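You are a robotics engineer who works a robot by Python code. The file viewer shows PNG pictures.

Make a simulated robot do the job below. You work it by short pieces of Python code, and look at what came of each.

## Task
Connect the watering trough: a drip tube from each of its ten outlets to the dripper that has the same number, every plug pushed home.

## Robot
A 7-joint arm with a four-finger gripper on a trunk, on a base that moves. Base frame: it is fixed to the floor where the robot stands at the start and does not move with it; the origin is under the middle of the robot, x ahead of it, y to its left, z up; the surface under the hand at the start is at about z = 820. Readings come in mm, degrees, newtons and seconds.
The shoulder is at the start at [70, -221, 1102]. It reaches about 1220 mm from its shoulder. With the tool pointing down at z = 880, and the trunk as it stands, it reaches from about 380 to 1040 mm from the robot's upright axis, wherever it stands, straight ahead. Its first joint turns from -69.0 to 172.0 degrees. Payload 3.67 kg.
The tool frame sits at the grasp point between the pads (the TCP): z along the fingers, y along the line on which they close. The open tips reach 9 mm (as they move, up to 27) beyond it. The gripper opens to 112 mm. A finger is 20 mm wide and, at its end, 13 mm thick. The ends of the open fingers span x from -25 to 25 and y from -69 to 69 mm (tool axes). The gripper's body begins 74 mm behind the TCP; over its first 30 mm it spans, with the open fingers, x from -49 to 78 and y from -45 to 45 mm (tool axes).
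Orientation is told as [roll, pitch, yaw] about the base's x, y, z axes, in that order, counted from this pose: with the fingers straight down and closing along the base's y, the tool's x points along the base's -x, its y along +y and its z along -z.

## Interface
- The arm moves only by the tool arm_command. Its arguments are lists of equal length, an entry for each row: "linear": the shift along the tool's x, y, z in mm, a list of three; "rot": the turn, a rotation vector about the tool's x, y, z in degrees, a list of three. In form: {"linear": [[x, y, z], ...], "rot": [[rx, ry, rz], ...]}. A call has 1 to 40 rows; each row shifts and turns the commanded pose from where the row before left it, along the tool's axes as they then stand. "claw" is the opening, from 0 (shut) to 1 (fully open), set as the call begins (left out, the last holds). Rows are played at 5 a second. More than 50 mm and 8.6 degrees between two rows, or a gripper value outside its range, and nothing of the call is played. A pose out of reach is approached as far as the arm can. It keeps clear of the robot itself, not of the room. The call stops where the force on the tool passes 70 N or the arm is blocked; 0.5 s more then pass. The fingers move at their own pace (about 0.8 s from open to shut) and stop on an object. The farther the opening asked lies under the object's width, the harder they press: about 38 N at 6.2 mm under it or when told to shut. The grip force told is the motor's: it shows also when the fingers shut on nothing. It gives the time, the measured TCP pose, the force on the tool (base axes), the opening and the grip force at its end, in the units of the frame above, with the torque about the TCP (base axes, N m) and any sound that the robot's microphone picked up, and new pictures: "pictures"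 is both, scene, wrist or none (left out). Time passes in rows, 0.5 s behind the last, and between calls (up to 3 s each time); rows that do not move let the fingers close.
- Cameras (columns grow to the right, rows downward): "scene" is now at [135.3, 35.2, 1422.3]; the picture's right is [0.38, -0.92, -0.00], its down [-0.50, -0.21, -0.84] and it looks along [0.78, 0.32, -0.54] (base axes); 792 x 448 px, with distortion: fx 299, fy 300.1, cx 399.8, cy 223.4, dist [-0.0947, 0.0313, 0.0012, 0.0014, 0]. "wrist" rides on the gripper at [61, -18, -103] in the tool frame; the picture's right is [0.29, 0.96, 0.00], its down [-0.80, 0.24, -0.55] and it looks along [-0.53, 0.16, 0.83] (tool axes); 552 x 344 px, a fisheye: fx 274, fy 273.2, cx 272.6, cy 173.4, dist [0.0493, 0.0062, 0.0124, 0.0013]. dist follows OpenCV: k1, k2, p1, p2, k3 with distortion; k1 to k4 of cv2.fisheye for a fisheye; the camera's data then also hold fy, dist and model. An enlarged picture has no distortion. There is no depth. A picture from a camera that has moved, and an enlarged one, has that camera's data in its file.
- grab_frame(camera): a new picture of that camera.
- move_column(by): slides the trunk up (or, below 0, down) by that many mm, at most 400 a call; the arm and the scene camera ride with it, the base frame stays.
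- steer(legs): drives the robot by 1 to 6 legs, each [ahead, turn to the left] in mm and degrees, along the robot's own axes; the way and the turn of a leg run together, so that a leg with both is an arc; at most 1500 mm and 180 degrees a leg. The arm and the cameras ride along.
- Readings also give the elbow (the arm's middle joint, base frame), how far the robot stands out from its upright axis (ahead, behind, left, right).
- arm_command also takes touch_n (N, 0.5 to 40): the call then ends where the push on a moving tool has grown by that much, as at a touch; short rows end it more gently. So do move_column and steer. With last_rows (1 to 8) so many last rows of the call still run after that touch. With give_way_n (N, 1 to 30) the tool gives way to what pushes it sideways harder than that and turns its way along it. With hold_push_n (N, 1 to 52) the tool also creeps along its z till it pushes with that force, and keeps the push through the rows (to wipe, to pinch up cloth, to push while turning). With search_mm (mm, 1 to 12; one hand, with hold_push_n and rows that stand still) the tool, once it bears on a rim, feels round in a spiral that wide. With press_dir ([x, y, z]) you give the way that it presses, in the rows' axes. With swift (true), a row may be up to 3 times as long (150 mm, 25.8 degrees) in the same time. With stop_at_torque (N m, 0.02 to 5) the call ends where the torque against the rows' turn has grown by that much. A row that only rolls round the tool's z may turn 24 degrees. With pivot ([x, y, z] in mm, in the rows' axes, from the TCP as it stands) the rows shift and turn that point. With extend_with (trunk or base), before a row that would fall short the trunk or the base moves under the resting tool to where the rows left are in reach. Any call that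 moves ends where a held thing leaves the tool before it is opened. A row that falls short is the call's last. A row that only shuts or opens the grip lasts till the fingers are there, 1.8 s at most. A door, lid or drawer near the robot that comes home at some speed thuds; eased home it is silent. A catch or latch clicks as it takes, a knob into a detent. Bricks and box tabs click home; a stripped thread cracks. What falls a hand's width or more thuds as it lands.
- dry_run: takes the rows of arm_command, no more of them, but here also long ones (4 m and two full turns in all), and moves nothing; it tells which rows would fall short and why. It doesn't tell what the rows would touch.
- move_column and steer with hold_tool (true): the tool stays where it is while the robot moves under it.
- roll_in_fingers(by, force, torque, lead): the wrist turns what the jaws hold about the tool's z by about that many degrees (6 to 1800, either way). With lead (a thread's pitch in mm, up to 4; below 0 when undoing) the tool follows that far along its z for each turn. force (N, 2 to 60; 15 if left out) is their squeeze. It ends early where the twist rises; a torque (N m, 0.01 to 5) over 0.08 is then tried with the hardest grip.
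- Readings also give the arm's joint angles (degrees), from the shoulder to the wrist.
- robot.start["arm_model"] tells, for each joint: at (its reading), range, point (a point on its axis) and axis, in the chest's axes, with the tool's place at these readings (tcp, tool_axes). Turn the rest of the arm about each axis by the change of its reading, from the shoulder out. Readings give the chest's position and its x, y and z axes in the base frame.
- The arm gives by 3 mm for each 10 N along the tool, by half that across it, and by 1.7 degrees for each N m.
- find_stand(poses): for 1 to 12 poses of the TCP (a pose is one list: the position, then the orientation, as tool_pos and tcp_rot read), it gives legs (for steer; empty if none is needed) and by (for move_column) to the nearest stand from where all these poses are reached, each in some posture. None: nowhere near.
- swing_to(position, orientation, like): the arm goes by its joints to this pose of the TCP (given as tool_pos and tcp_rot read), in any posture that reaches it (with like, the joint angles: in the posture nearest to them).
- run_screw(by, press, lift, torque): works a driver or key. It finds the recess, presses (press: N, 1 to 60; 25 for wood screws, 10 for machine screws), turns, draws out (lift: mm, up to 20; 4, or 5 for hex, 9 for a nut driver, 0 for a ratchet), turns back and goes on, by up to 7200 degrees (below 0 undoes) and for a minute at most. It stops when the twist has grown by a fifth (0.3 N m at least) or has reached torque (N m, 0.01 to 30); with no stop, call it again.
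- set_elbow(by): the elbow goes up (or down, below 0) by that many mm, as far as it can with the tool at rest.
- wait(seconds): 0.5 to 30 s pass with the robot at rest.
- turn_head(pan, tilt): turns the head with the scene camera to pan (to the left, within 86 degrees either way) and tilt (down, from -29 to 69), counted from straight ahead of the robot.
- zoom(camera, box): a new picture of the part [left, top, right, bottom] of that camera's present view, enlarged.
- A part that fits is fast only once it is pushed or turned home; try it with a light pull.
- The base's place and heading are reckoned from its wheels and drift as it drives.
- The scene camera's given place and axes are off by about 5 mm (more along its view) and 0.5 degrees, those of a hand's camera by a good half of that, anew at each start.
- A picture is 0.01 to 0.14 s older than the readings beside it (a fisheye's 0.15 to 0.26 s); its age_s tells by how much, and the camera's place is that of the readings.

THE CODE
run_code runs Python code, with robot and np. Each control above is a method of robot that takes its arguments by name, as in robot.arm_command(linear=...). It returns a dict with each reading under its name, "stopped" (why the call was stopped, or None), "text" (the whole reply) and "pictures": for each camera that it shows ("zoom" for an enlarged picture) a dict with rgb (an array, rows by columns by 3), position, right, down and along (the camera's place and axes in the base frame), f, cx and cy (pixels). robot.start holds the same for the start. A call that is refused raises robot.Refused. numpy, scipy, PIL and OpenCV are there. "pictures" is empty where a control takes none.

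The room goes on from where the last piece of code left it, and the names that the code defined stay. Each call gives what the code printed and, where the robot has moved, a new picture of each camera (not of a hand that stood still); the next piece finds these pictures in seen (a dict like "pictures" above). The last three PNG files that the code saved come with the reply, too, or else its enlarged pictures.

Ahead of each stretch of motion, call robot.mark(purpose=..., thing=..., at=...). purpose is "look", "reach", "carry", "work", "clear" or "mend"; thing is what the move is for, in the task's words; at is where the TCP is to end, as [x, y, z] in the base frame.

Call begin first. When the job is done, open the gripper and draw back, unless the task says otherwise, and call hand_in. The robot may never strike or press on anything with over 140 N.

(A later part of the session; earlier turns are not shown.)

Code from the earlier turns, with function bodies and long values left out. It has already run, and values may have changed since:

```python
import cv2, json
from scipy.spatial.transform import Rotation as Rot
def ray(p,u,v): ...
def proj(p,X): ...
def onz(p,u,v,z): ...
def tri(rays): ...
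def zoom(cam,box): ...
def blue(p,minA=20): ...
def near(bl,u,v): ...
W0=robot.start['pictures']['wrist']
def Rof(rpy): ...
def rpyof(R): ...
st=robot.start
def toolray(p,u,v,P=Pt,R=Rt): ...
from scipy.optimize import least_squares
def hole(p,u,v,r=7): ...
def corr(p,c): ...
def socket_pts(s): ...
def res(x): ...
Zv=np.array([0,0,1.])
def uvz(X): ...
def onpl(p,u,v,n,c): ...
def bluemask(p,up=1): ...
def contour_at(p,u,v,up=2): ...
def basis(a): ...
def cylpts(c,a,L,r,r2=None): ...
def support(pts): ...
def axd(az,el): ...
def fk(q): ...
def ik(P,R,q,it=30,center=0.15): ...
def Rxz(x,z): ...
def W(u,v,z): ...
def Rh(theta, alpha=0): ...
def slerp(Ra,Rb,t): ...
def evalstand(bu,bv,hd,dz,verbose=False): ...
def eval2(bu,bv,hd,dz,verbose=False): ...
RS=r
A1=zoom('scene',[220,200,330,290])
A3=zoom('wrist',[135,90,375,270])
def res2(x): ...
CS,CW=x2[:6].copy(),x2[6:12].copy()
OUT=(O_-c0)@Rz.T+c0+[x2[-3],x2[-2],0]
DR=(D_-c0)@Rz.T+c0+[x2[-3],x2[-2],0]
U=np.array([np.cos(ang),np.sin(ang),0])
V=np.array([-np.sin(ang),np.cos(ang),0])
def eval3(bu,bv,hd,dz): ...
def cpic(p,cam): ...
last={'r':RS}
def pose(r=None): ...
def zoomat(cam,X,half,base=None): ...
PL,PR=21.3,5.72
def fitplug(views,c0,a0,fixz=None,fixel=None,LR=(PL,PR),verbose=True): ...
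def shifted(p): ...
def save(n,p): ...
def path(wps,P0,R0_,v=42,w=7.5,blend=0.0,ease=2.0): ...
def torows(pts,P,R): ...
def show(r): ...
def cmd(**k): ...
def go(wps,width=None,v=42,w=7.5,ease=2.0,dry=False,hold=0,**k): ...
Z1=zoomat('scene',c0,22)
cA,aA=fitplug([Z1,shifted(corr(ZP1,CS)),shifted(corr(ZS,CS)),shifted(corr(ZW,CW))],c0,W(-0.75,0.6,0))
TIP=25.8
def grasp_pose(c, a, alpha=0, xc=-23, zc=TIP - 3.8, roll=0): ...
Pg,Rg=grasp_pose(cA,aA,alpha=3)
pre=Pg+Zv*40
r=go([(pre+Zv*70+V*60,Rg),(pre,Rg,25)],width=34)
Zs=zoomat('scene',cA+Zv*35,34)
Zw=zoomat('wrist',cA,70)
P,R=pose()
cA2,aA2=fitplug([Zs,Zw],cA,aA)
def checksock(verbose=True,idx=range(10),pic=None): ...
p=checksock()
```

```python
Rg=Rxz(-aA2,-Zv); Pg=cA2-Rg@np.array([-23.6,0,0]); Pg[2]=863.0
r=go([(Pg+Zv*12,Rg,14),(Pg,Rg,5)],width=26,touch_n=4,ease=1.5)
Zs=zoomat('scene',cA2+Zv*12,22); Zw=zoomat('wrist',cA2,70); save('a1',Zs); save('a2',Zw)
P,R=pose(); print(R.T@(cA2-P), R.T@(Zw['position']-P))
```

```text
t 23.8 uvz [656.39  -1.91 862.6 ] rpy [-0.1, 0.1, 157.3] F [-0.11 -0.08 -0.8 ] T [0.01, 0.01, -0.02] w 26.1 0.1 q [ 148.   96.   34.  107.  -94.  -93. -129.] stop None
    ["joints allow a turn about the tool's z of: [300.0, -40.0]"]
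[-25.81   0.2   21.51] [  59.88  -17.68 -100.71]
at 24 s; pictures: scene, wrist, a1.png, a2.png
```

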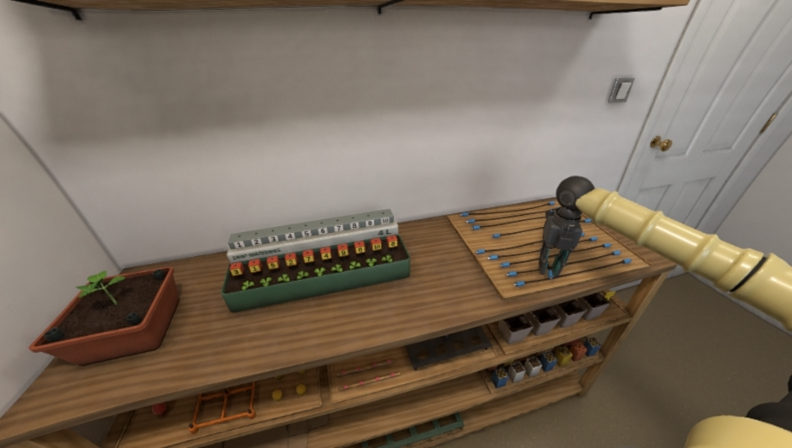

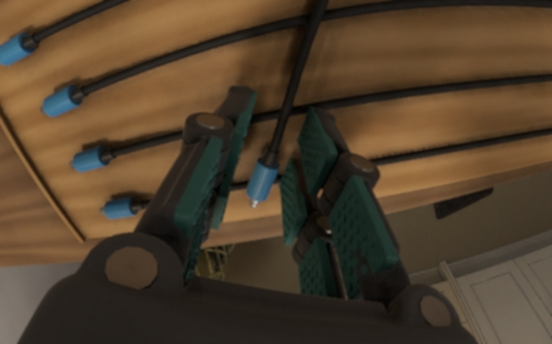

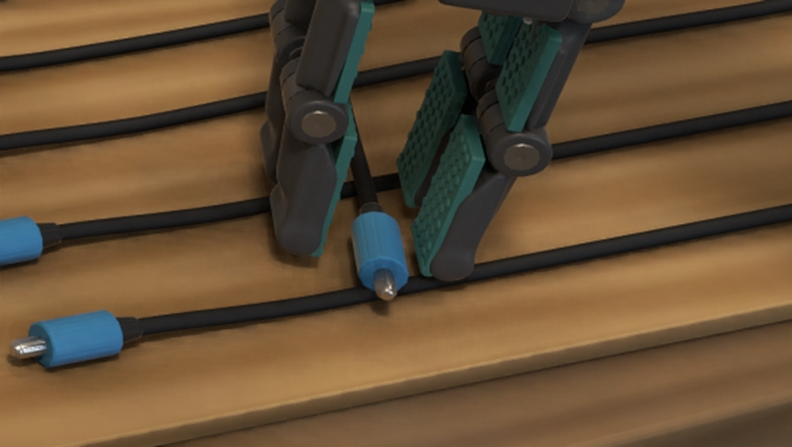

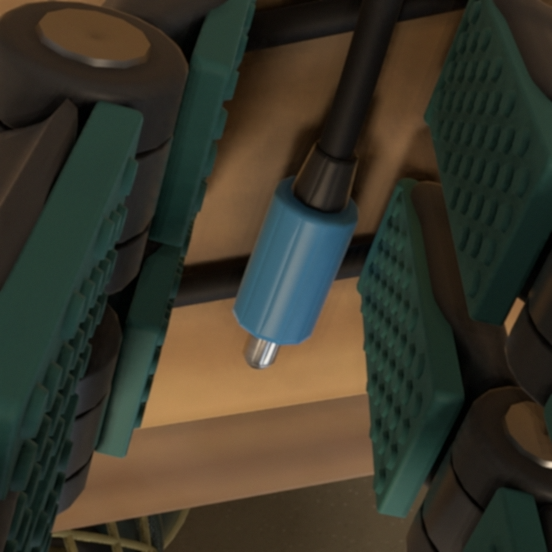

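```python
cA3,aA3=fitplug([Zs,Zw],cA2,aA2)
print('in tool',R.T@(cA3-P),R.T@aA3)
for uv in [(425,122),(400,181),(357,288)]:
    o,d=toolray(Zw,*uv,P,R); print(uv,o+d*(13.5-o[1])/d[1])
for uv in [(420,275),(411,236),(407,207),(398,163)]:
    o,d=toolray(Zs,*uv,P,R); print(uv,o+d*(13.5-o[1])/d[1])
print(proj(Zs,[P+R@np.array([x,y,26.7]) for y in (13,-13) for x in (-25,-5,5,25)]))
for rr in (st,RS):
    P_,R_=pose(rr); 
for p_,rr in ((W0,st),(A3,RS),(seen['wrist'],last['r'])):
    P_,R_=pose(rr); print(R_.T@(p_['position']-P_),(R_.T@p_['along']).round(4).tolist(),(R_.T@p_['right']).round(4).tolist())
```

```text
plug [634.57  10.12 840.21] axis [-0.85  0.52 -0.12] rms mm 0.53
in tool [-24.93   1.25  22.34] [-0.99  0.    0.12]
(425, 122) [ 0.83 13.5  27.29]
(400, 181) [-9.71 13.5  28.3 ]
(357, 288) [-30.34  13.5   28.93]
(420, 275) [-24.45  13.5   28.8 ]
(411, 236) [-7.28 13.5  28.98]
(407, 207) [ 3.84 13.5  27.32]
(398, 163) [23.43 13.5  26.73]
[[420.47 270.7 ]
 [410.2  224.86]
 [405.21 202.59]
 [395.5  159.29]
 [324.27 254.31]
 [315.88 209.11]
 [311.81 187.14]
 [303.88 144.42]]
[  61.3  -18.1 -101. ] [-0.5307, 0.1589, 0.8325] [0.2877, 0.9577, 0.0006]
[  61.29  -17.95 -104.43] [-0.5311, 0.1576, 0.8325] [0.2882, 0.9576, 0.0026]
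[  59.02  -18.61 -102.36] [-0.5309, 0.1559, 0.833] [0.2844, 0.9586, 0.0018]
at 24 s; pictures: none, as the robot has not moved
```

```python
CAMT=np.array([61.,-18.,-103.]); _al=np.array([-0.5308,0.1577,0.8327]); _rt=np.array([0.2870,0.9579,0.0])
_al/=np.linalg.norm(_al); _rt-=_al*(_rt@_al); _rt/=np.linalg.norm(_rt); MT=np.stack([_rt,np.cross(_al,_rt),_al],1)
print(MT.T)
def intool(p):  # a wrist picture, placed in the tool frame by the fixed mount
    q=dict(p); q['position']=CAMT.copy(); q['right'],q['down'],q['along']=MT.T; return corr(q,CW)
def campose(p):
    M=np.stack([p['right'],p['down'],p['along']],1); U_,_,V_=np.linalg.svd(M); R=U_@V_@MT.T
    return np.array(p['position'])-R@CAMT,R
Zw_open26=Zw
robot.mark(purpose='reach',thing='plug of the crossing drip tube',at=[float(a) for a in Pg])
r=cmd(linear=[[0,0,0]],rot=[[0,0,0]],claw=5.0/112,pictures='both')
print(uvz(campose(r['pictures']['wrist'])[0]))
Zs=zoomat('scene',cA2+Zv*12,22); Zw=zoomat('wrist',cA2,70); save('a1',Zs); save('a2',Zw)
```

```text
[[ 0.29  0.96  0.  ]
 [-0.8   0.24 -0.55]
 [-0.53  0.16  0.83]]
t 24.4 uvz [656.24  -2.19 862.7 ] rpy [-0.1, 0.1, 157.3] F [-0.07 -1.1   0.  ] T [-0.03, 0.06, -0.01] w 13.0 29.0 q [ 148.   96.   34.  107.  -94.  -93. -129.] stop None
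    ['mean force: [0.47, 0.08, 0.11]', "joints allow a turn about the tool's z of: [300.0, -40.0]"]
[655.07  -1.38 862.57]
at 25 s; pictures: scene, wrist, a1.png, a2.png
```

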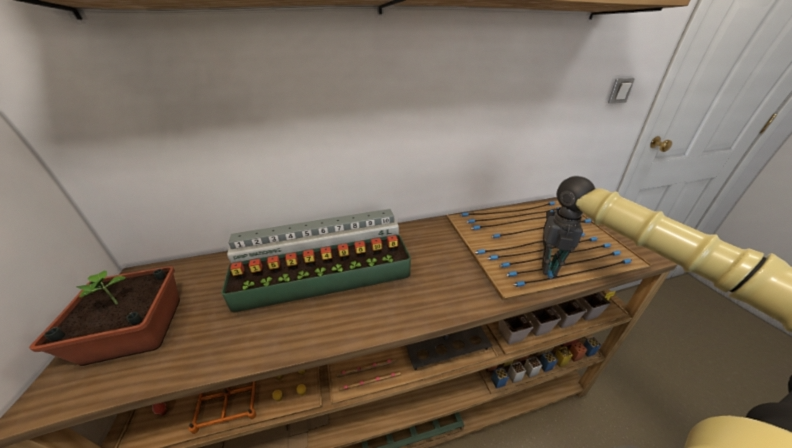

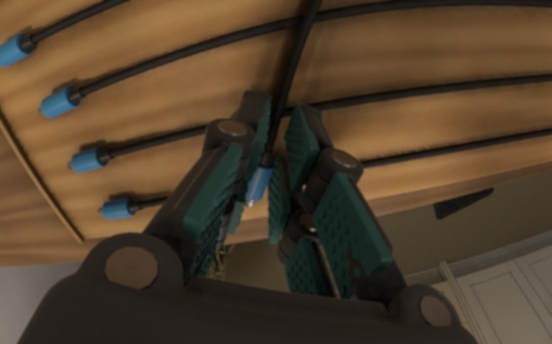

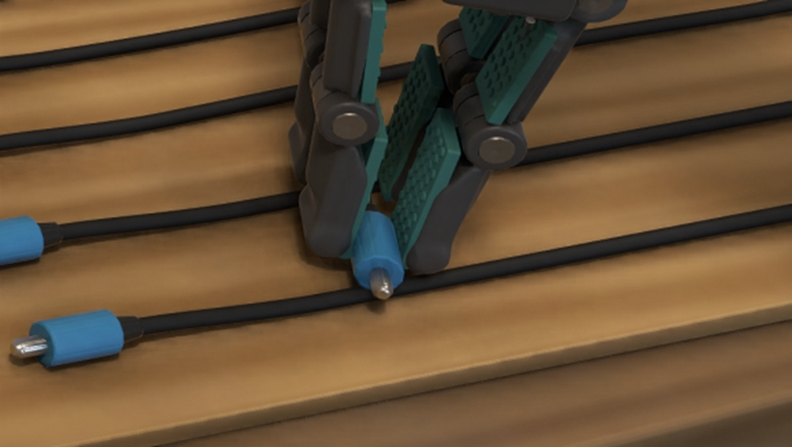

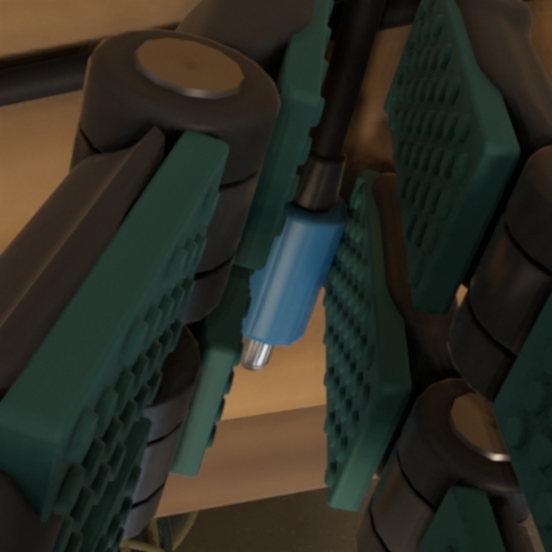

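```python
P,R=pose()
R1=Rh(33,5)
wps=[(P+Zv*35,R,18),(W(730,-50,1020),slerp(R,R1,0.5)),(W(790,-50,1130),R1)]
go(wps,dry=True)
robot.mark(purpose='carry',thing='drip tube for outlet 10',at=[float(a) for a in OUT[9]+Zv*35])
r=go(wps)
```

```text
16 rows: would fall short: row 15 (row 15: joint 5 at its end (1 is at the shoulder); short by 6.0 mm and 2.0 degrees; another posture of the arm reaches the last pose; with extend_with the robot looks for a place from which the rows are in reach)
t 29.1 uvz [ 783.84  -48.2  1117.8 ] rpy [-1.7, 80.7, 154.3] F [-0.77  0.22 -0.6 ] T [-0.01, 0.04, 0.0] w 12.8 29.0 q [ 146.   99.   46.  119. -164.  -65. -109.] stop None
    ['out of reach, approached as far as the arm can: row 15 (row 15: joint 5 at its end (1 is at the shoulder); short by 7.0 mm and 3.0 degrees)', "joints allow a turn about the tool's z of: [280.0, -60.0]"]
at 29 s; pictures: scene, wrist
```

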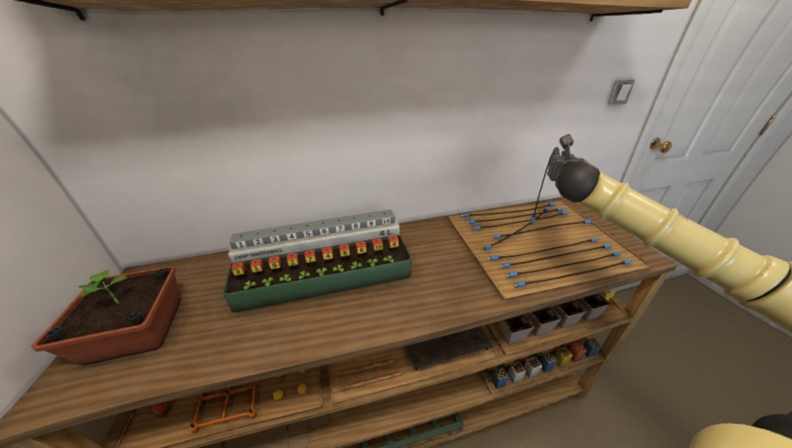

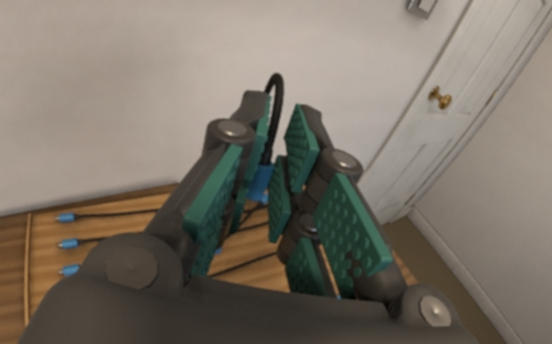

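```python
Zs=cpic(zoom('scene',[440,125,660,300]),'scene'); Zs2=cpic(zoom('scene',[475,190,585,260]),'scene'); Zs3=cpic(zoom('scene',[510,125,600,200]),'scene')
print(r['text'])
```

```text
t: 29.1
tool_pos: [781.8, 74.3, 1117.8]
tcp_rot: [-1.7, 80.7, 154.3]
ft_force: [-0.8, 0.1, -0.6]
ft_torque: [-0.01, 0.04, 0.0]
grip_width: 12.8
gripper_force: 29.0
joint angles: [145.5, 98.8, 45.8, 118.7, -164.2, -65.1, -109.0]
elbow: [187.2, -91.5, 1048.3]
out of reach, approached as far as the arm can: row 15 (row 15: joint 5 at its end (1 is at the shoulder); short by 7.0 mm and 3.0 degrees)
joints allow a turn about the tool's z of: [280.0, -60.0]
trunk travel left (down, up): [-550.0, 290.0]
robot x, y, heading: [-58.2, 608.7, 14.7]
stands out: [712.0, 280.0, 300.0, 822.0]
chest position: [-56.1, 607.0, 1104.3]
chest axes: [[0.9678, 0.2517, -0.0001], [-0.2517, 0.9678, 0.0008], [0.0003, -0.0007, 1.0]]
head pan, tilt: [-22.0, 33.0]
at 30 s; pictures: 058_zoom.png, 059_zoom.png, 060_zoom.png
```

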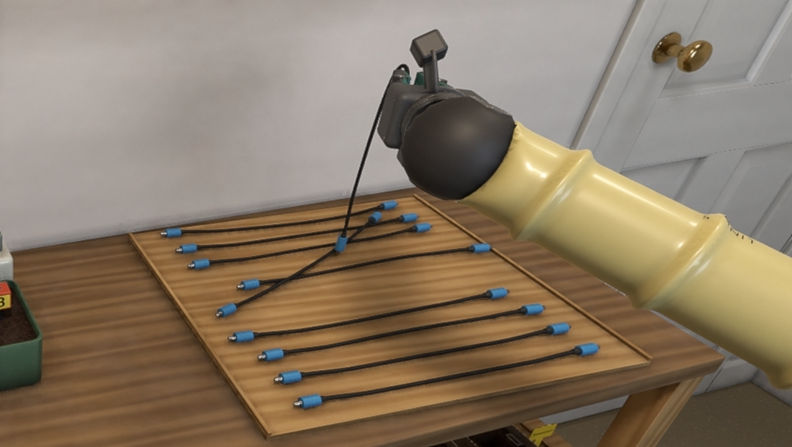

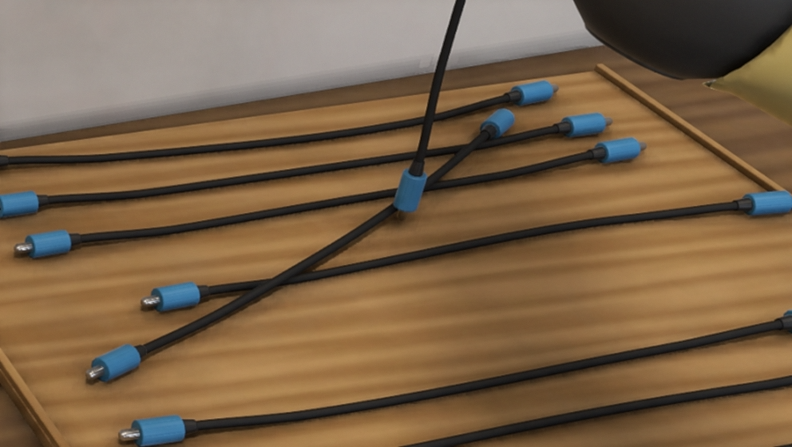

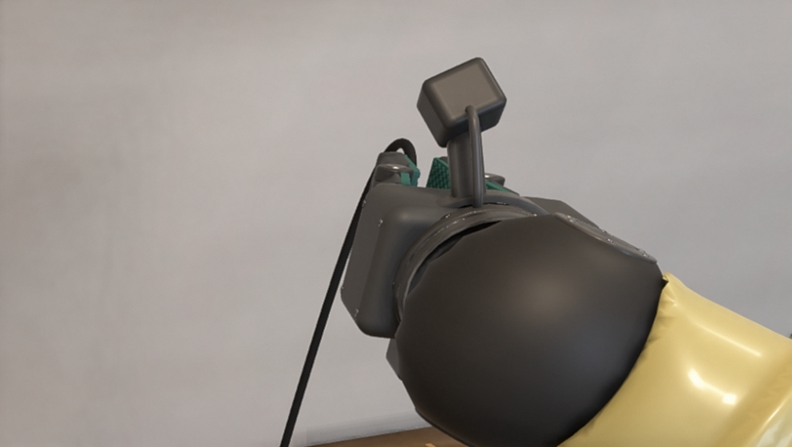

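```python
Zw=zoom('wrist',[215,55,335,215]); save('a1',Zw)
P,R=campose(seen['wrist']); print(uvz(P),rpyof(R))
Tw=intool(Zw)
n=R[:,1]
for p_,uv in [(Zs2,(410,190)),(Zs2,(427,130)),(Zs2,(458,3)),(Zs3,(286,445)),(Zs3,(330,300)),(Zs3,(372,180)),(Zs3,(403,143))]:
    X=onpl(p_,*uv,n,P@n); o,d=ray(p_,*uv); print(uv,uvz(X),R.T@(X-P),'ray.n',round(d@n,2))
print('shadow',uvz(onz(Zs2,400,217,830)))
```

```text
[ 782.58  -48.75 1117.34] [ -1.29  80.73 154.57]
(410, 190) [ 890.7  -118.05  845.17] [-247.92   -0.    170.59] ray.n 0.17
(427, 130) [ 892.09 -119.12  884.07] [-209.25   -0.    166.06] ray.n 0.17
(458, 3) [ 905.37 -128.09  955.61] [-136.06   -0.    170.34] ray.n 0.17
(286, 445) [ 898.95 -123.75  920.92] [-171.55   -0.    168.28] ray.n 0.17
(330, 300) [ 895.52 -121.94 1017.83] [-76.52  -0.   148.86] ray.n 0.18
(372, 180) [ 881.33 -113.03 1095.18] [ -2.88  -0.   119.86] ray.n 0.19
(403, 143) [ 842.73  -88.02 1130.85] [24.91 -0.   68.72] ray.n 0.2
shadow [ 886.98 -112.91  830.  ]
at 30 s; pictures: a1.png
```

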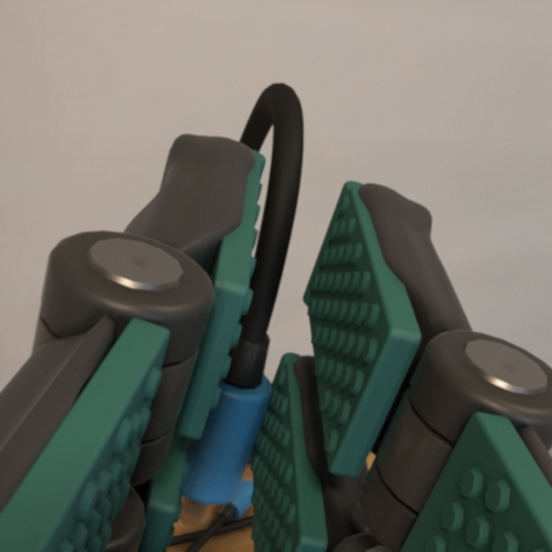

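```python
def rollR(R,deg): return R@Rot.from_euler('z',deg,degrees=True).as_matrix()
def reach_ok(wps,**k):
    P,R=pose(); lin,rot=torows(path(wps,P,R,k.get('v',42),k.get('w',7.5),ease=k.get('ease',2.0)),P,R)
    t=robot.dry_run(linear=lin[:40],rot=rot[:40])['text']; ok='every row is in reach' in t
    if not ok: print(len(lin),t)
    return ok
def pose(r=None):
    r=r or last['r']; P=np.array(r['tool_pos'],float); R=Rof(r['tcp_rot'])
    w=r['pictures'].get('wrist') if r.get('pictures') else None
    if w is None and r is last['r']:
        w=robot.grab_frame(camera='wrist')['pictures']['wrist']; r['pictures']=dict(r.get('pictures') or {},wrist=w)
    if w is not None:
        P2,R2=campose(w); P=(P+P2)/2; R=slerp(R,R2,0.5)
    return P,R
Rc=rollR(Rh(45,3),25); print('x of tool',uvz(Rc[:,0]))
wps=[(W(775,20,1190),rollR(Rh(42,8),8),30),(W(720,300,1200),Rc),(W(715,540,1190),Rc)]
if reach_ok(wps):
    r=go(wps,ease=3)
    Zs=cpic(zoom('scene',[290,130,530,350]),'scene')
```

```text
x of tool [-0.27 -0.33  0.91]
t 33.8 uvz [ 713.79  539.02 1190.51] rpy [-83.0, 65.0, 60.4] F [-0.76  0.93 -0.1 ] T [0.02, 0.02, 0.0] w 12.8 28.5 q [ 150.    7.   40.  125. -107. -104.  -14.] stop None
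    ["joints allow a turn about the tool's z of: [190.0, -160.0]"]
at 34 s; pictures: scene, wrist, 066_zoom.png
```

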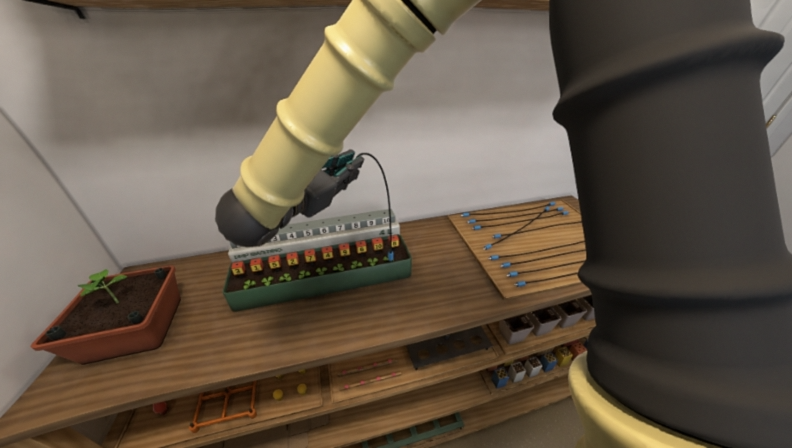

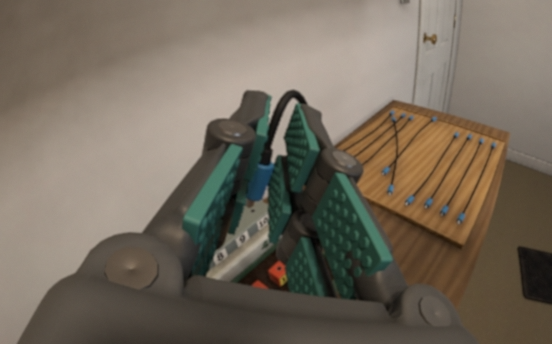

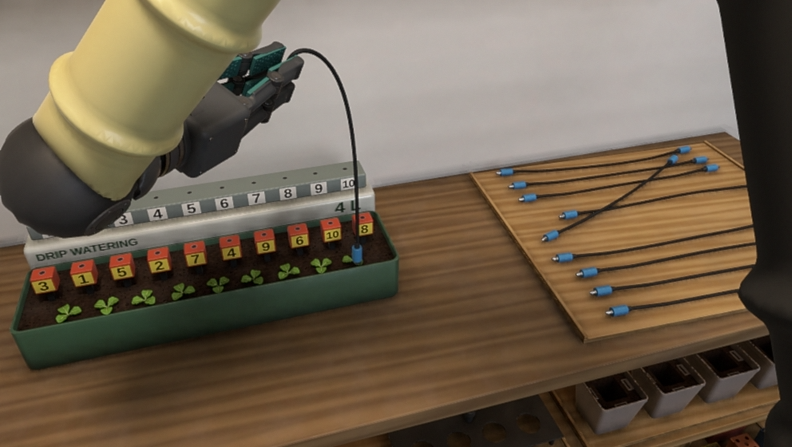

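```python
P,R=pose()
for z in (900,915,930,945): print(z,uvz(onz(Zs,357,254,z)))
cB=onz(Zs,357,254,925)
Zb=zoomat('scene',cB,18); 
fitplug([Zb],cB,-Zv)
Zs1=zoomat('scene',P+R@np.array([-10,0,25]),22)
Zw=zoom('wrist',[225,125,315,215]); Tw=intool(Zw)
save('a1',Zb); save('a2',Zs1); save('a3',Zw)
print(proj(Zs1,[P+R@np.array([x,0,22.5+(-23-x)*0.1]) for x in (-12,-23,-34,-43)]))
print(proj(Tw,[np.array([x,0,22.5+(-23-x)*0.1]) for x in (-12,-23,-34,-43)]))
```

```text
900 [773.59 441.35 900.  ]
915 [755.97 445.55 915.  ]
930 [738.36 449.75 930.  ]
945 [720.75 453.94 945.  ]
plug [690.84 453.79 969.96] axis [ 0.26 -0.09 -0.96] rms mm 0.22
[[386.14 239.31]
 [374.36 279.7 ]
 [362.87 319.07]
 [353.69 350.54]]
[[232.66 239.96]
 [200.28 331.56]
 [170.67 415.32]
 [148.27 478.69]]
at 37 s; pictures: a1.png, a2.png, a3.png
```

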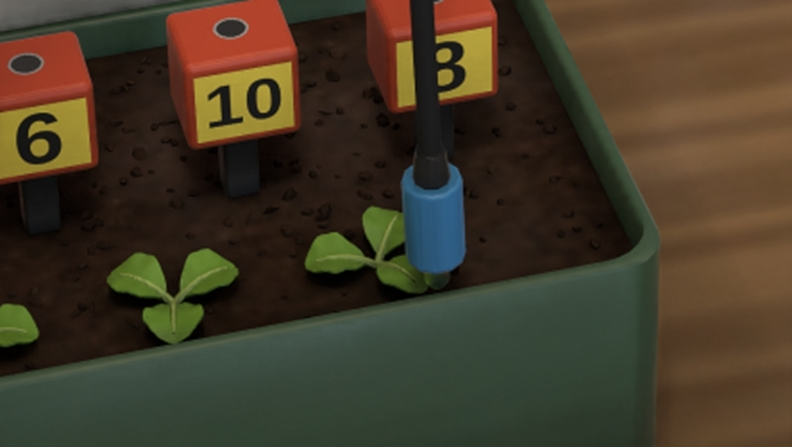

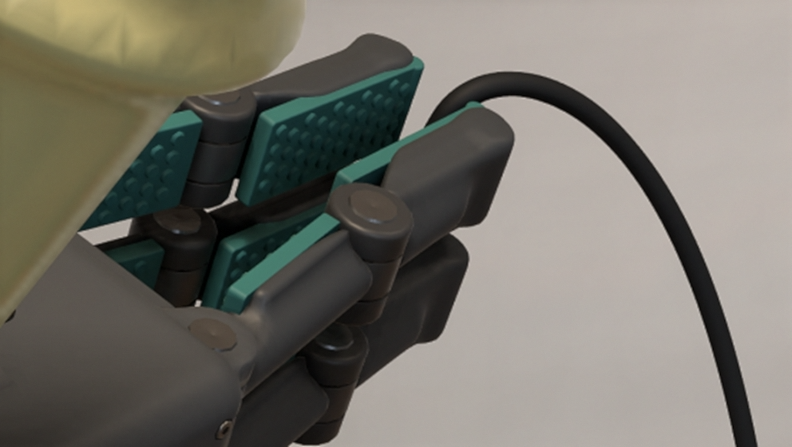

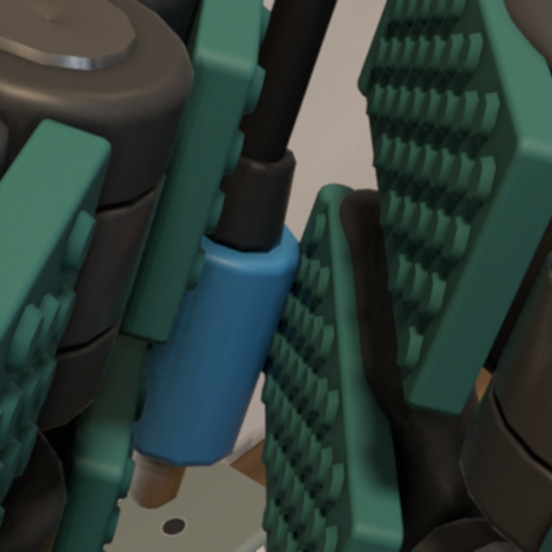

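```python
tipT=np.array([-44.3,0.3,24.6]); alphaA=6.5
def ins_pose(H,R,tipT,h): return H+Zv*h-R@tipT
Ri=Rh(45,alphaA); Ppre=ins_pose(OUT[9],Ri,tipT,9)
wps=[(W(650,530,1120),Rc,35),(W(660,525,1065),Rc,22),(W(790,480,1035),rollR(Ri,10),30),(Ppre+Zv*18,Ri,28),(Ppre,Ri,12)]
robot.mark(purpose='carry',thing='plug for outlet 10',at=[float(a) for a in Ppre])
if reach_ok(wps):
    r=go(wps,ease=2.5)
    Zs=cpic(zoom('scene',[290,170,480,350]),'scene')
    Zs1=zoomat('scene',OUT[9]+Zv*15,20); Zw=zoom('wrist',[210,160,290,240]); Tw=intool(Zw)
```

```text
t 41.8 uvz [ 909.99  434.96 1000.16] rpy [-2.9, 83.5, 141.1] F [-0.53 -0.12 -0.4 ] T [0.02, 0.01, -0.03] w 12.8 28.5 q [ 133.   -2.   14.  106. -116.  -78.  -28.] stop None
    ["joints allow a turn about the tool's z of: [240.0, -110.0]"]
at 42 s; pictures: scene, wrist, 076_zoom.png, 078_zoom.png, 079_zoom.png
```

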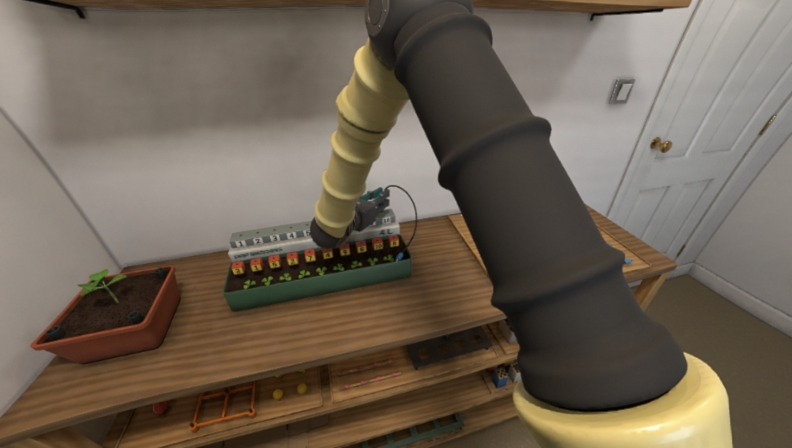

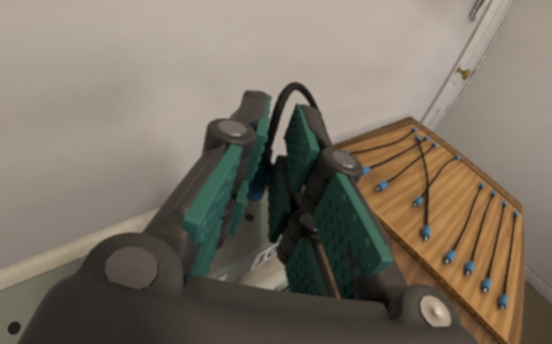

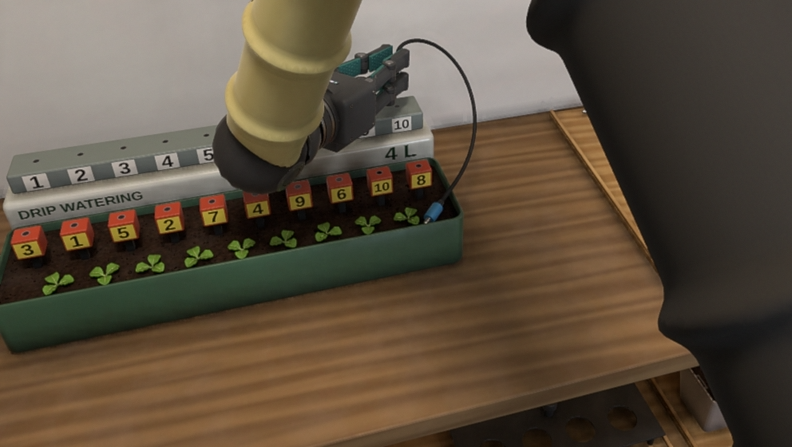

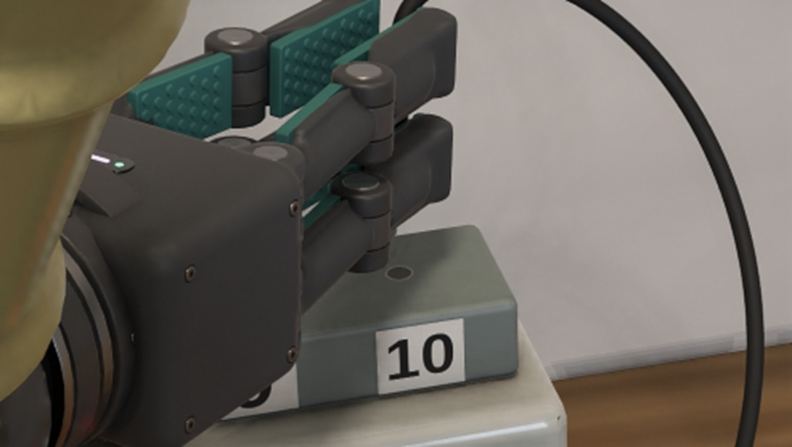

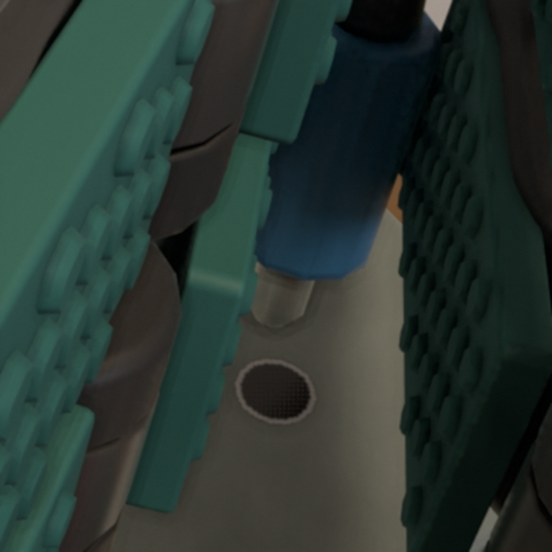

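```python
P,R=pose(); Pc,Rc_=campose(Zw); print('tool',uvz(np.array(r['tool_pos'])),'cam',uvz(Pc),'aim',uvz(Ppre))
up=R.T@Zv
o,d=ray(Tw,275.5,391); Hh=o+d*((945-P[2])-o@up)/(d@up)
print('hole in tool (wrist ray)',Hh,' (world model)',R.T@(OUT[9]-P),'ray',d)
hs=hole(Zs1,399,273,16); print('scene hole',uvz(onz(Zs1,*hs,945)))
# hole size as a range cue
e1=ray(Tw,236,386)[1]; e2=ray(Tw,315,396)[1]; print('ring dia (wrist)',np.linalg.norm(e1-e2)*np.linalg.norm(Hh-o),'scene',np.linalg.norm(onz(Zs1,385,274.5,945)-onz(Zs1,414,271.5,945)))
def overlay(p,sets,name,scale=1):
    im=np.ascontiguousarray(p['rgb'].astype(np.uint8)).copy()
    if scale!=1: im=cv2.resize(im,None,fx=scale,fy=scale,interpolation=cv2.INTER_CUBIC)
    for pts,col in sets:
        for u,v in proj(p,pts): cv2.circle(im,(int(round((u+.5)*scale-.5)),int(round((v+.5)*scale-.5))),1,col,-1)
    save(name,im)
def plugmodel(c,a):
    a=a/np.linalg.norm(a)
    return [(cylpts(c,a,22,6),(255,255,0)),(cylpts(c+a*14.5,a,7,2.4),(255,0,0)),(np.array([c+a*20.5]),(0,255,0)),(cylpts(c-a*16,a,10,3.8,3.2),(255,0,255))]
aT=np.array([-np.cos(np.radians(6.5)),0,np.sin(np.radians(6.5))]); cT=tipT-aT*20.5
Zw2=zoom('wrist',[225,140,305,220]); Tw2=intool(Zw2); Tw2['rgb']=np.clip(Tw2['rgb']*1.8,0,255)
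overlay(Tw2,plugmodel(cT,aT),'a1',1.5)
```

```text
tool [ 910.74  435.05 1000.3 ] cam [ 909.24  434.87 1000.01] aim [ 909.53  435.08 1000.78]
hole in tool (wrist ray) [-52.88   2.88  22.93]  (world model) [-52.65   0.82  25.17] ray [-0.67  0.12  0.73]
scene hole [922.84 421.35 945.  ]
ring dia (wrist) 7.269619545548856 scene 7.978826894729703
at 42 s; pictures: a1.png
```

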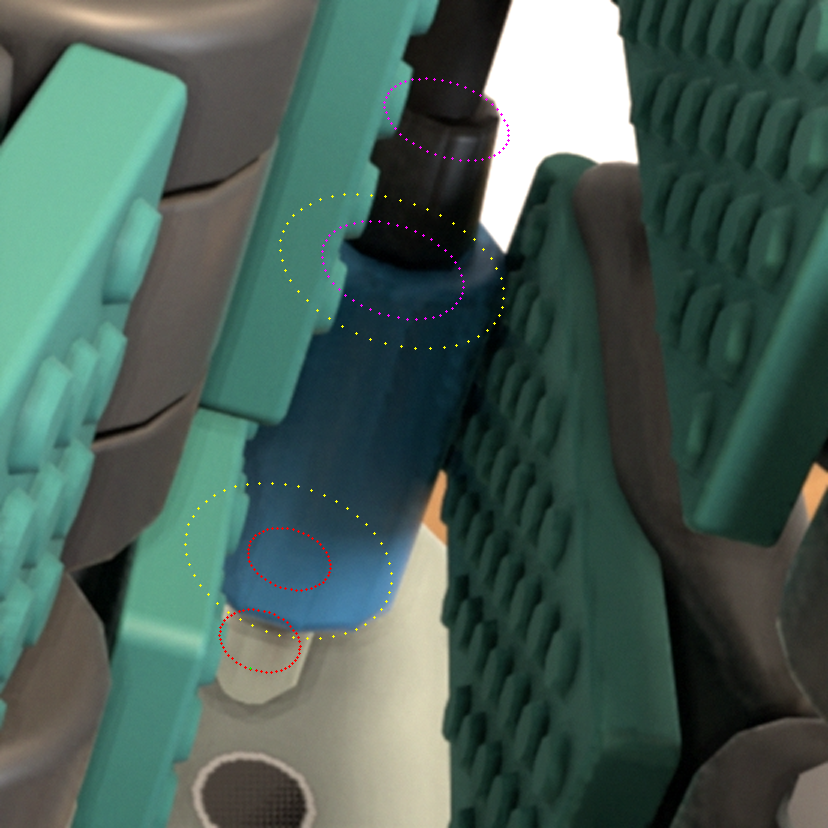

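```python
To=intool(Zw_open26)
U0,V0,Z0=U,V,Zv
def fit_tool(T,c0,a0,fixz=None,fixtilt=None,LR=(PL,PR)):
    sp=support(contour_at(T,*proj(T,c0)[0]))
    def unp(x): a=np.array([-1,x[3],x[4]]); return x[:3],a/np.linalg.norm(a)
    def f(x):
        c,a=unp(x); r=list((support(proj(T,cylpts(c,a,*LR)))-sp)*np.linalg.norm(c-T['position'])/T['f'])
        if fixz is not None: r.append((c[2]-fixz)*20)
        if fixtilt is not None: r.append((x[4]-fixtilt)*500)
        return np.array(r)
    s=least_squares(f,np.r_[c0,a0[1],a0[2]],loss='soft_l1',f_scale=0.3); c,a=unp(s.x); print(c,a.round(3),np.std(s.fun).round(3)); return c,a
c_,a_=fit_tool(To,np.array([-23,0.5,22.]),aT)
c_,a_=fit_tool(To,np.array([-23,0.5,22.]),aT,fixz=22.3)
c_,a_=fit_tool(To,np.array([-23,0.5,22.]),aT,fixz=22.3,fixtilt=0.1)
crop=dict(To); crop['rgb']=To['rgb'][120:400,160:440]; crop['cx']=To['cx']-160; crop['cy']=To['cy']-120
overlay(crop,plugmodel(c_,a_),'a1',3)
for T,uvs in ((To,[(258,367),(336,150),(322,210),(268,344)]),(Tw2,[(255/1.5,703/1.5),(445/1.5,105/1.5),(425/1.5,269/1.5),(310/1.5,631/1.5)])):
    for uv in uvs:
        o,d=ray(T,*uv); print(o+d*(22-o[2])/d[2],end=' ')
    print()
```

```text
[-28.37   4.01  29.87] [-0.96 -0.09 -0.25] 0.288
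[-23.45   2.81  22.3 ] [-0.99 -0.01  0.12] 0.379
[-23.41   2.81  22.3 ] [-0.99 -0.02  0.1 ] 0.382
[-43.21   2.7   22.  ] [-2.6   3.06 22.  ] [-12.39   3.99  22.  ] [-38.24   3.    22.  ] 
[-44.57   0.91  22.  ] [-3.47  0.32 22.  ] [-13.11   2.07  22.  ] [-38.42   2.58  22.  ]
at 42 s; pictures: a1.png
```

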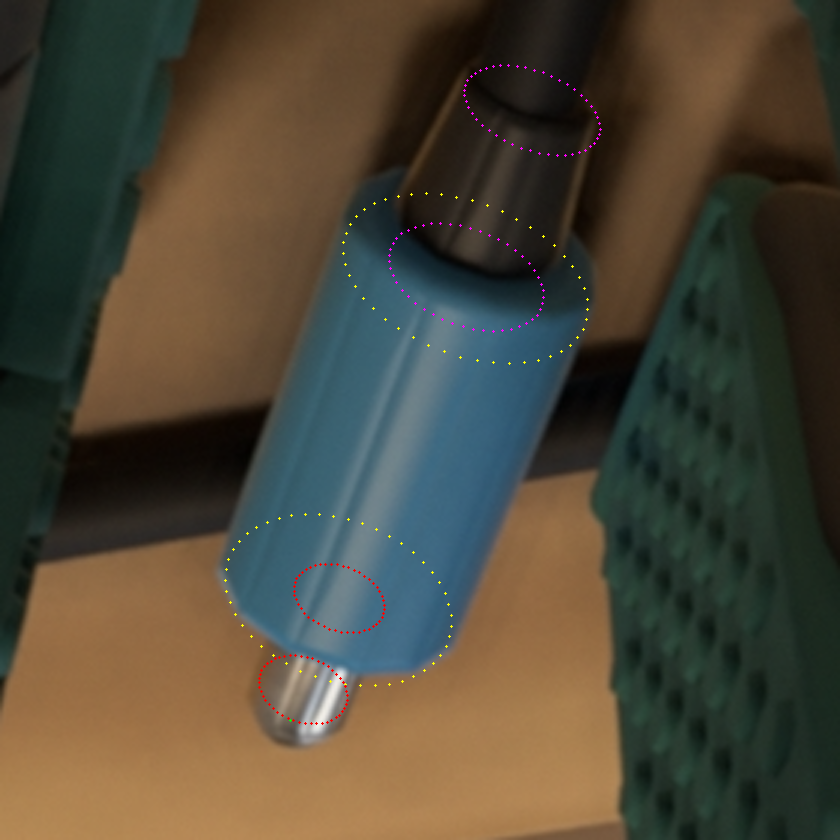

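```python
def lin_world(steps,**k):
    P,R=pose(); lin=[[float(a) for a in R.T@np.array(s)] for s in steps]
    return cmd(linear=lin,rot=[[0,0,0]]*len(lin),**k)
P,R=pose(); Pstart=P.copy()
lat=R@np.array([0,1.4,-0.8]); lat[2]=0
robot.mark(purpose='work',thing='plug into outlet 10',at=[float(a) for a in P+lat-Zv*17])
r=lin_world([lat-Zv*2]+[-Zv*1.5]*11,touch_n=8)
print('moved',uvz(pose()[0]-Pstart))
Zw2=zoom('wrist',[225,140,305,220]); Zw2['rgb']=np.clip(Zw2['rgb']*1.8,0,255); save('a1',Zw2)
Zs1=zoomat('scene',OUT[9]+Zv*5,30); save('a2',Zs1)
```

```text
t 45.0 uvz [909.78 434.39 985.49] rpy [2.5, 83.9, 146.0] F [-1.74 -2.05  0.5 ] T [-0.11, 0.01, -0.08] w 12.8 28.4 q [ 132.   -2.   13.  106. -116.  -79.  -28.] stop stopped in row 12: the force on the tool changed by as much as was asked; the commanded pose now lies on the row's line, as far along as the tool got
    ["joints allow a turn about the tool's z of: [240.0, -110.0]", "stopped in row 12: the force on the tool changed by as much as was asked; the commanded pose now lies on the row's line, as far along as the tool got"]
moved [ -0.21  -0.57 -14.67]
at 45 s; pictures: scene, wrist, a1.png, a2.png
```

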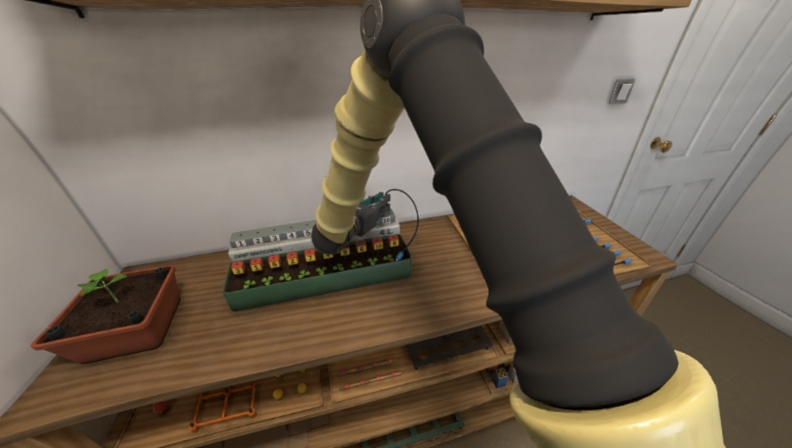

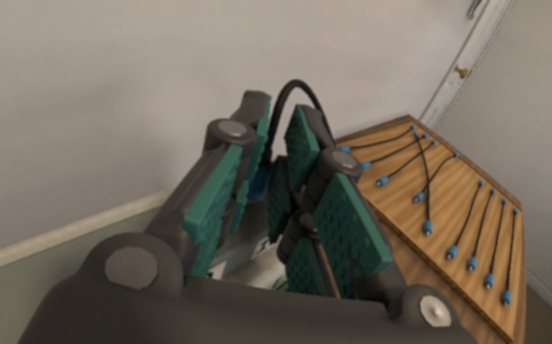

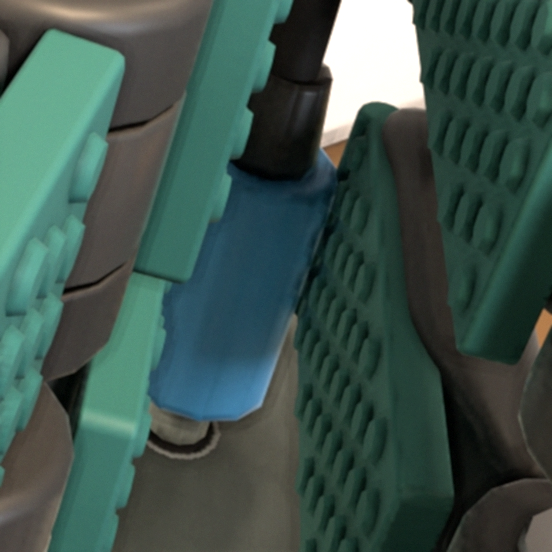

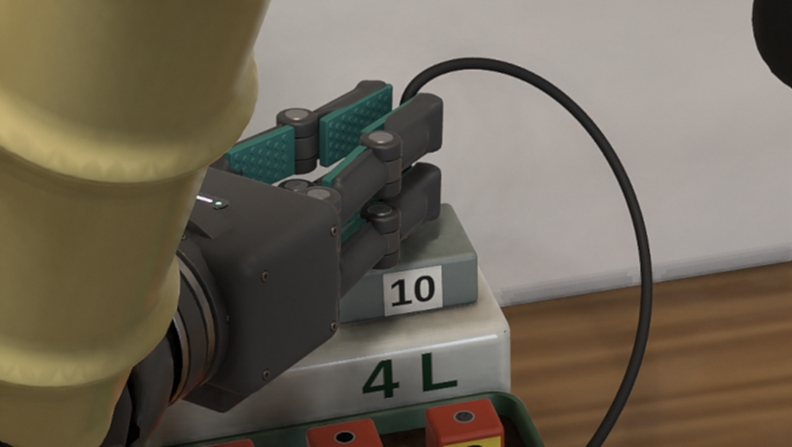

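```python
P,R=pose(); P1=P.copy()
lat=R@np.array([0,0.4,0]); lat[2]=0
r=lin_world([lat-Zv*1.0]+[-Zv*1.0]*10,touch_n=22)
print('moved',uvz(pose()[0]-P1))
Zw2=zoom('wrist',[225,140,305,220]); Zw2['rgb']=np.clip(Zw2['rgb']*1.8,0,255); save('a1',Zw2)
Zs1=zoomat('scene',OUT[9]+Zv*5,30); save('a2',Zs1)
```

```text
t 47.4 uvz [907.38 434.   980.41] rpy [-1.1, 84.4, 142.8] F [-1.33 -3.33 16.2 ] T [-0.34, -0.28, -0.08] w 12.8 28.5 q [ 131.   -3.   13.  106. -117.  -79.  -26.] stop None
    ["joints allow a turn about the tool's z of: [240.0, -110.0]", 'heard: snap']
moved [-2.4  -0.39 -5.08]
at 47 s; pictures: scene, wrist, a1.png, a2.png
```

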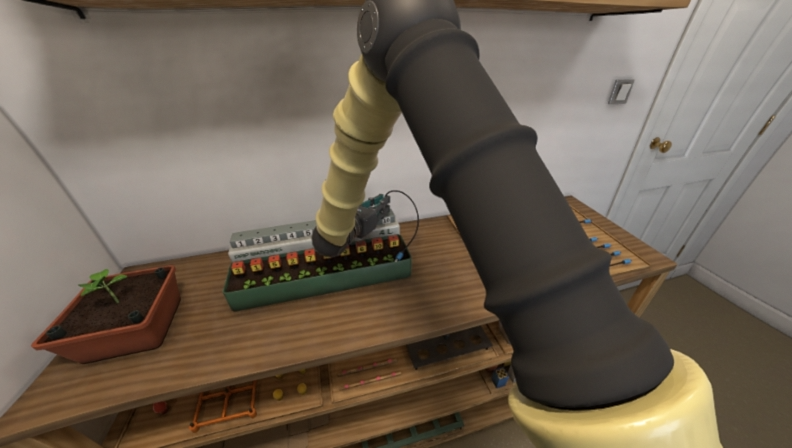

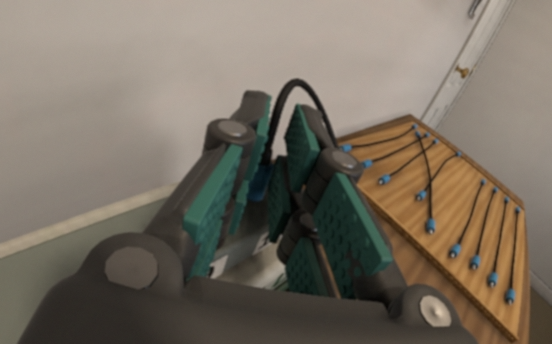

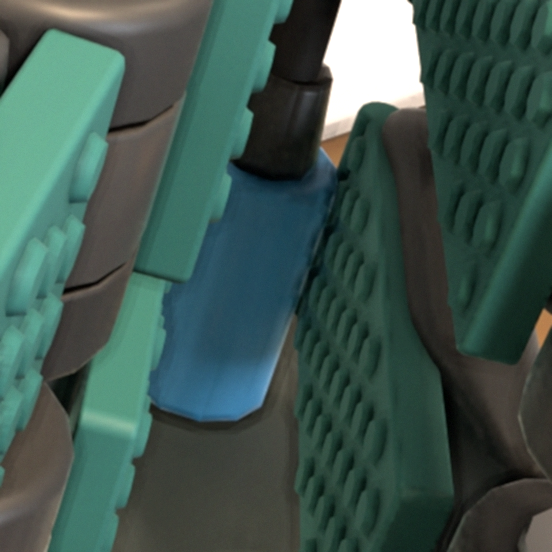

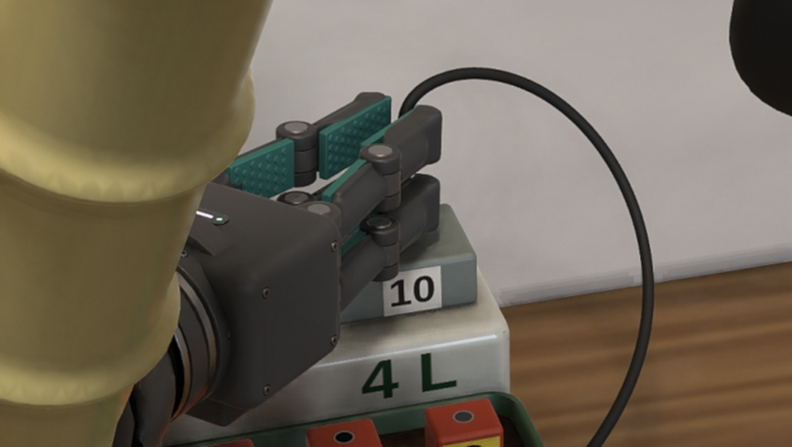

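```python
Zb=cpic(zoom('scene',[372,235,422,275]),'scene'); save('a1',Zb)
Zs=cpic(zoom('scene',[340,180,460,290]),'scene'); save('a2',Zs)
c,a,m=blue(Zb,300)[0]; print(c)
for z in (880,890,900,915,930): print(z,uvz(onz(Zb,*c,z)))
```

```text
[424.04 234.91]
880 [789.14 411.92 880.  ]
890 [777.49 415.16 890.  ]
900 [765.85 418.41 900.  ]
915 [748.38 423.28 915.  ]
930 [730.91 428.15 930.  ]
at 47 s; pictures: a1.png, a2.png
```

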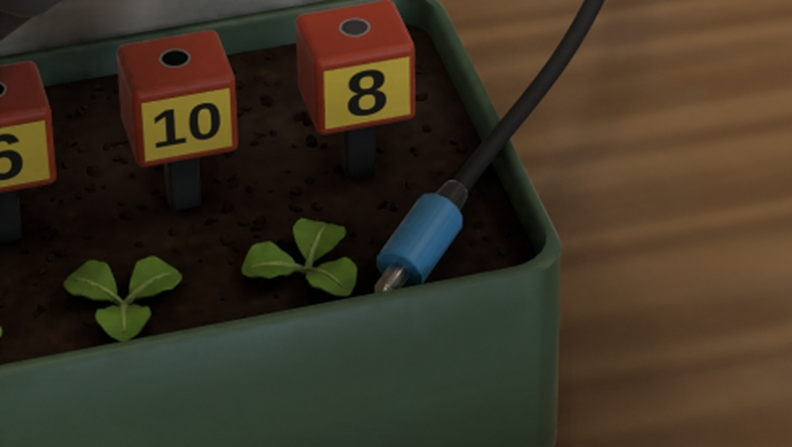

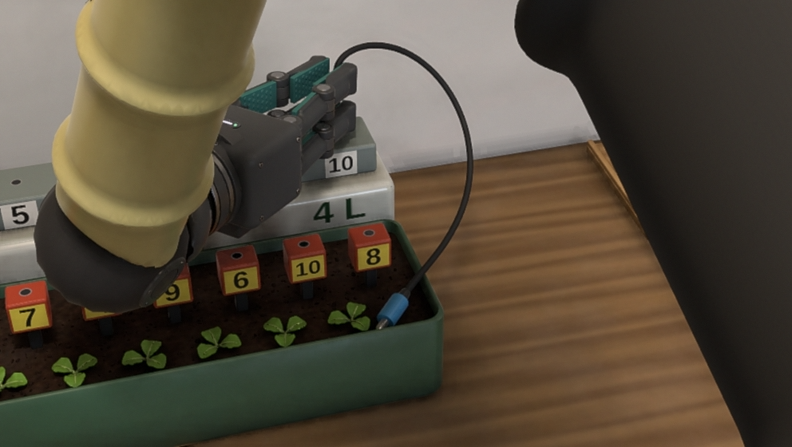

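```python
P,R=pose(); h=R[:,2].copy(); h[2]=0; h/=np.linalg.norm(h)
Pv=W(790,470,1015); Rv=Rh(55,45)
robot.mark(purpose='clear',thing='plug in outlet 10',at=[float(a) for a in Pv])
r=cmd(linear=[[1.0,0,0],[1.0,0,0]],rot=[[0,0,0]]*2,claw=26/112)
wps=[(P-h*40+Zv*10,R,18),(Pv,Rv,30)]
if reach_ok(wps):
    r=go(wps,ease=2)
    cB=W(778,415,889)
    Zb=zoomat('scene',cB,22); Zw=zoomat('wrist',cB,60); Zs=cpic(zoom('scene',[340,180,460,290]),'scene')
    save('a1',Zb); save('a2',Zw); save('a3',Zs)
```

```text
t 49.1 uvz [908.82 434.31 976.17] rpy [-1.6, 83.7, 142.0] F [-0.18 -0.48  0.1 ] T [-0.03, 0.01, -0.02] w 25.9 0.0 q [ 131.   -3.   13.  106. -116.  -79.  -26.] stop None
    ["joints allow a turn about the tool's z of: [240.0, -110.0]"]
t 51.6 uvz [ 791.35  470.36 1015.52] rpy [0.3, 45.0, 134.4] F [-0.37 -1.06 -0.2 ] T [0.02, 0.01, -0.01] w 25.9 0.1 q [143.  14.  29. 114. -85. -70. -46.] stop None
    ["joints allow a turn about the tool's z of: [220.0, -120.0]"]
at 52 s; pictures: scene, wrist, a1.png, a2.png, a3.png
```

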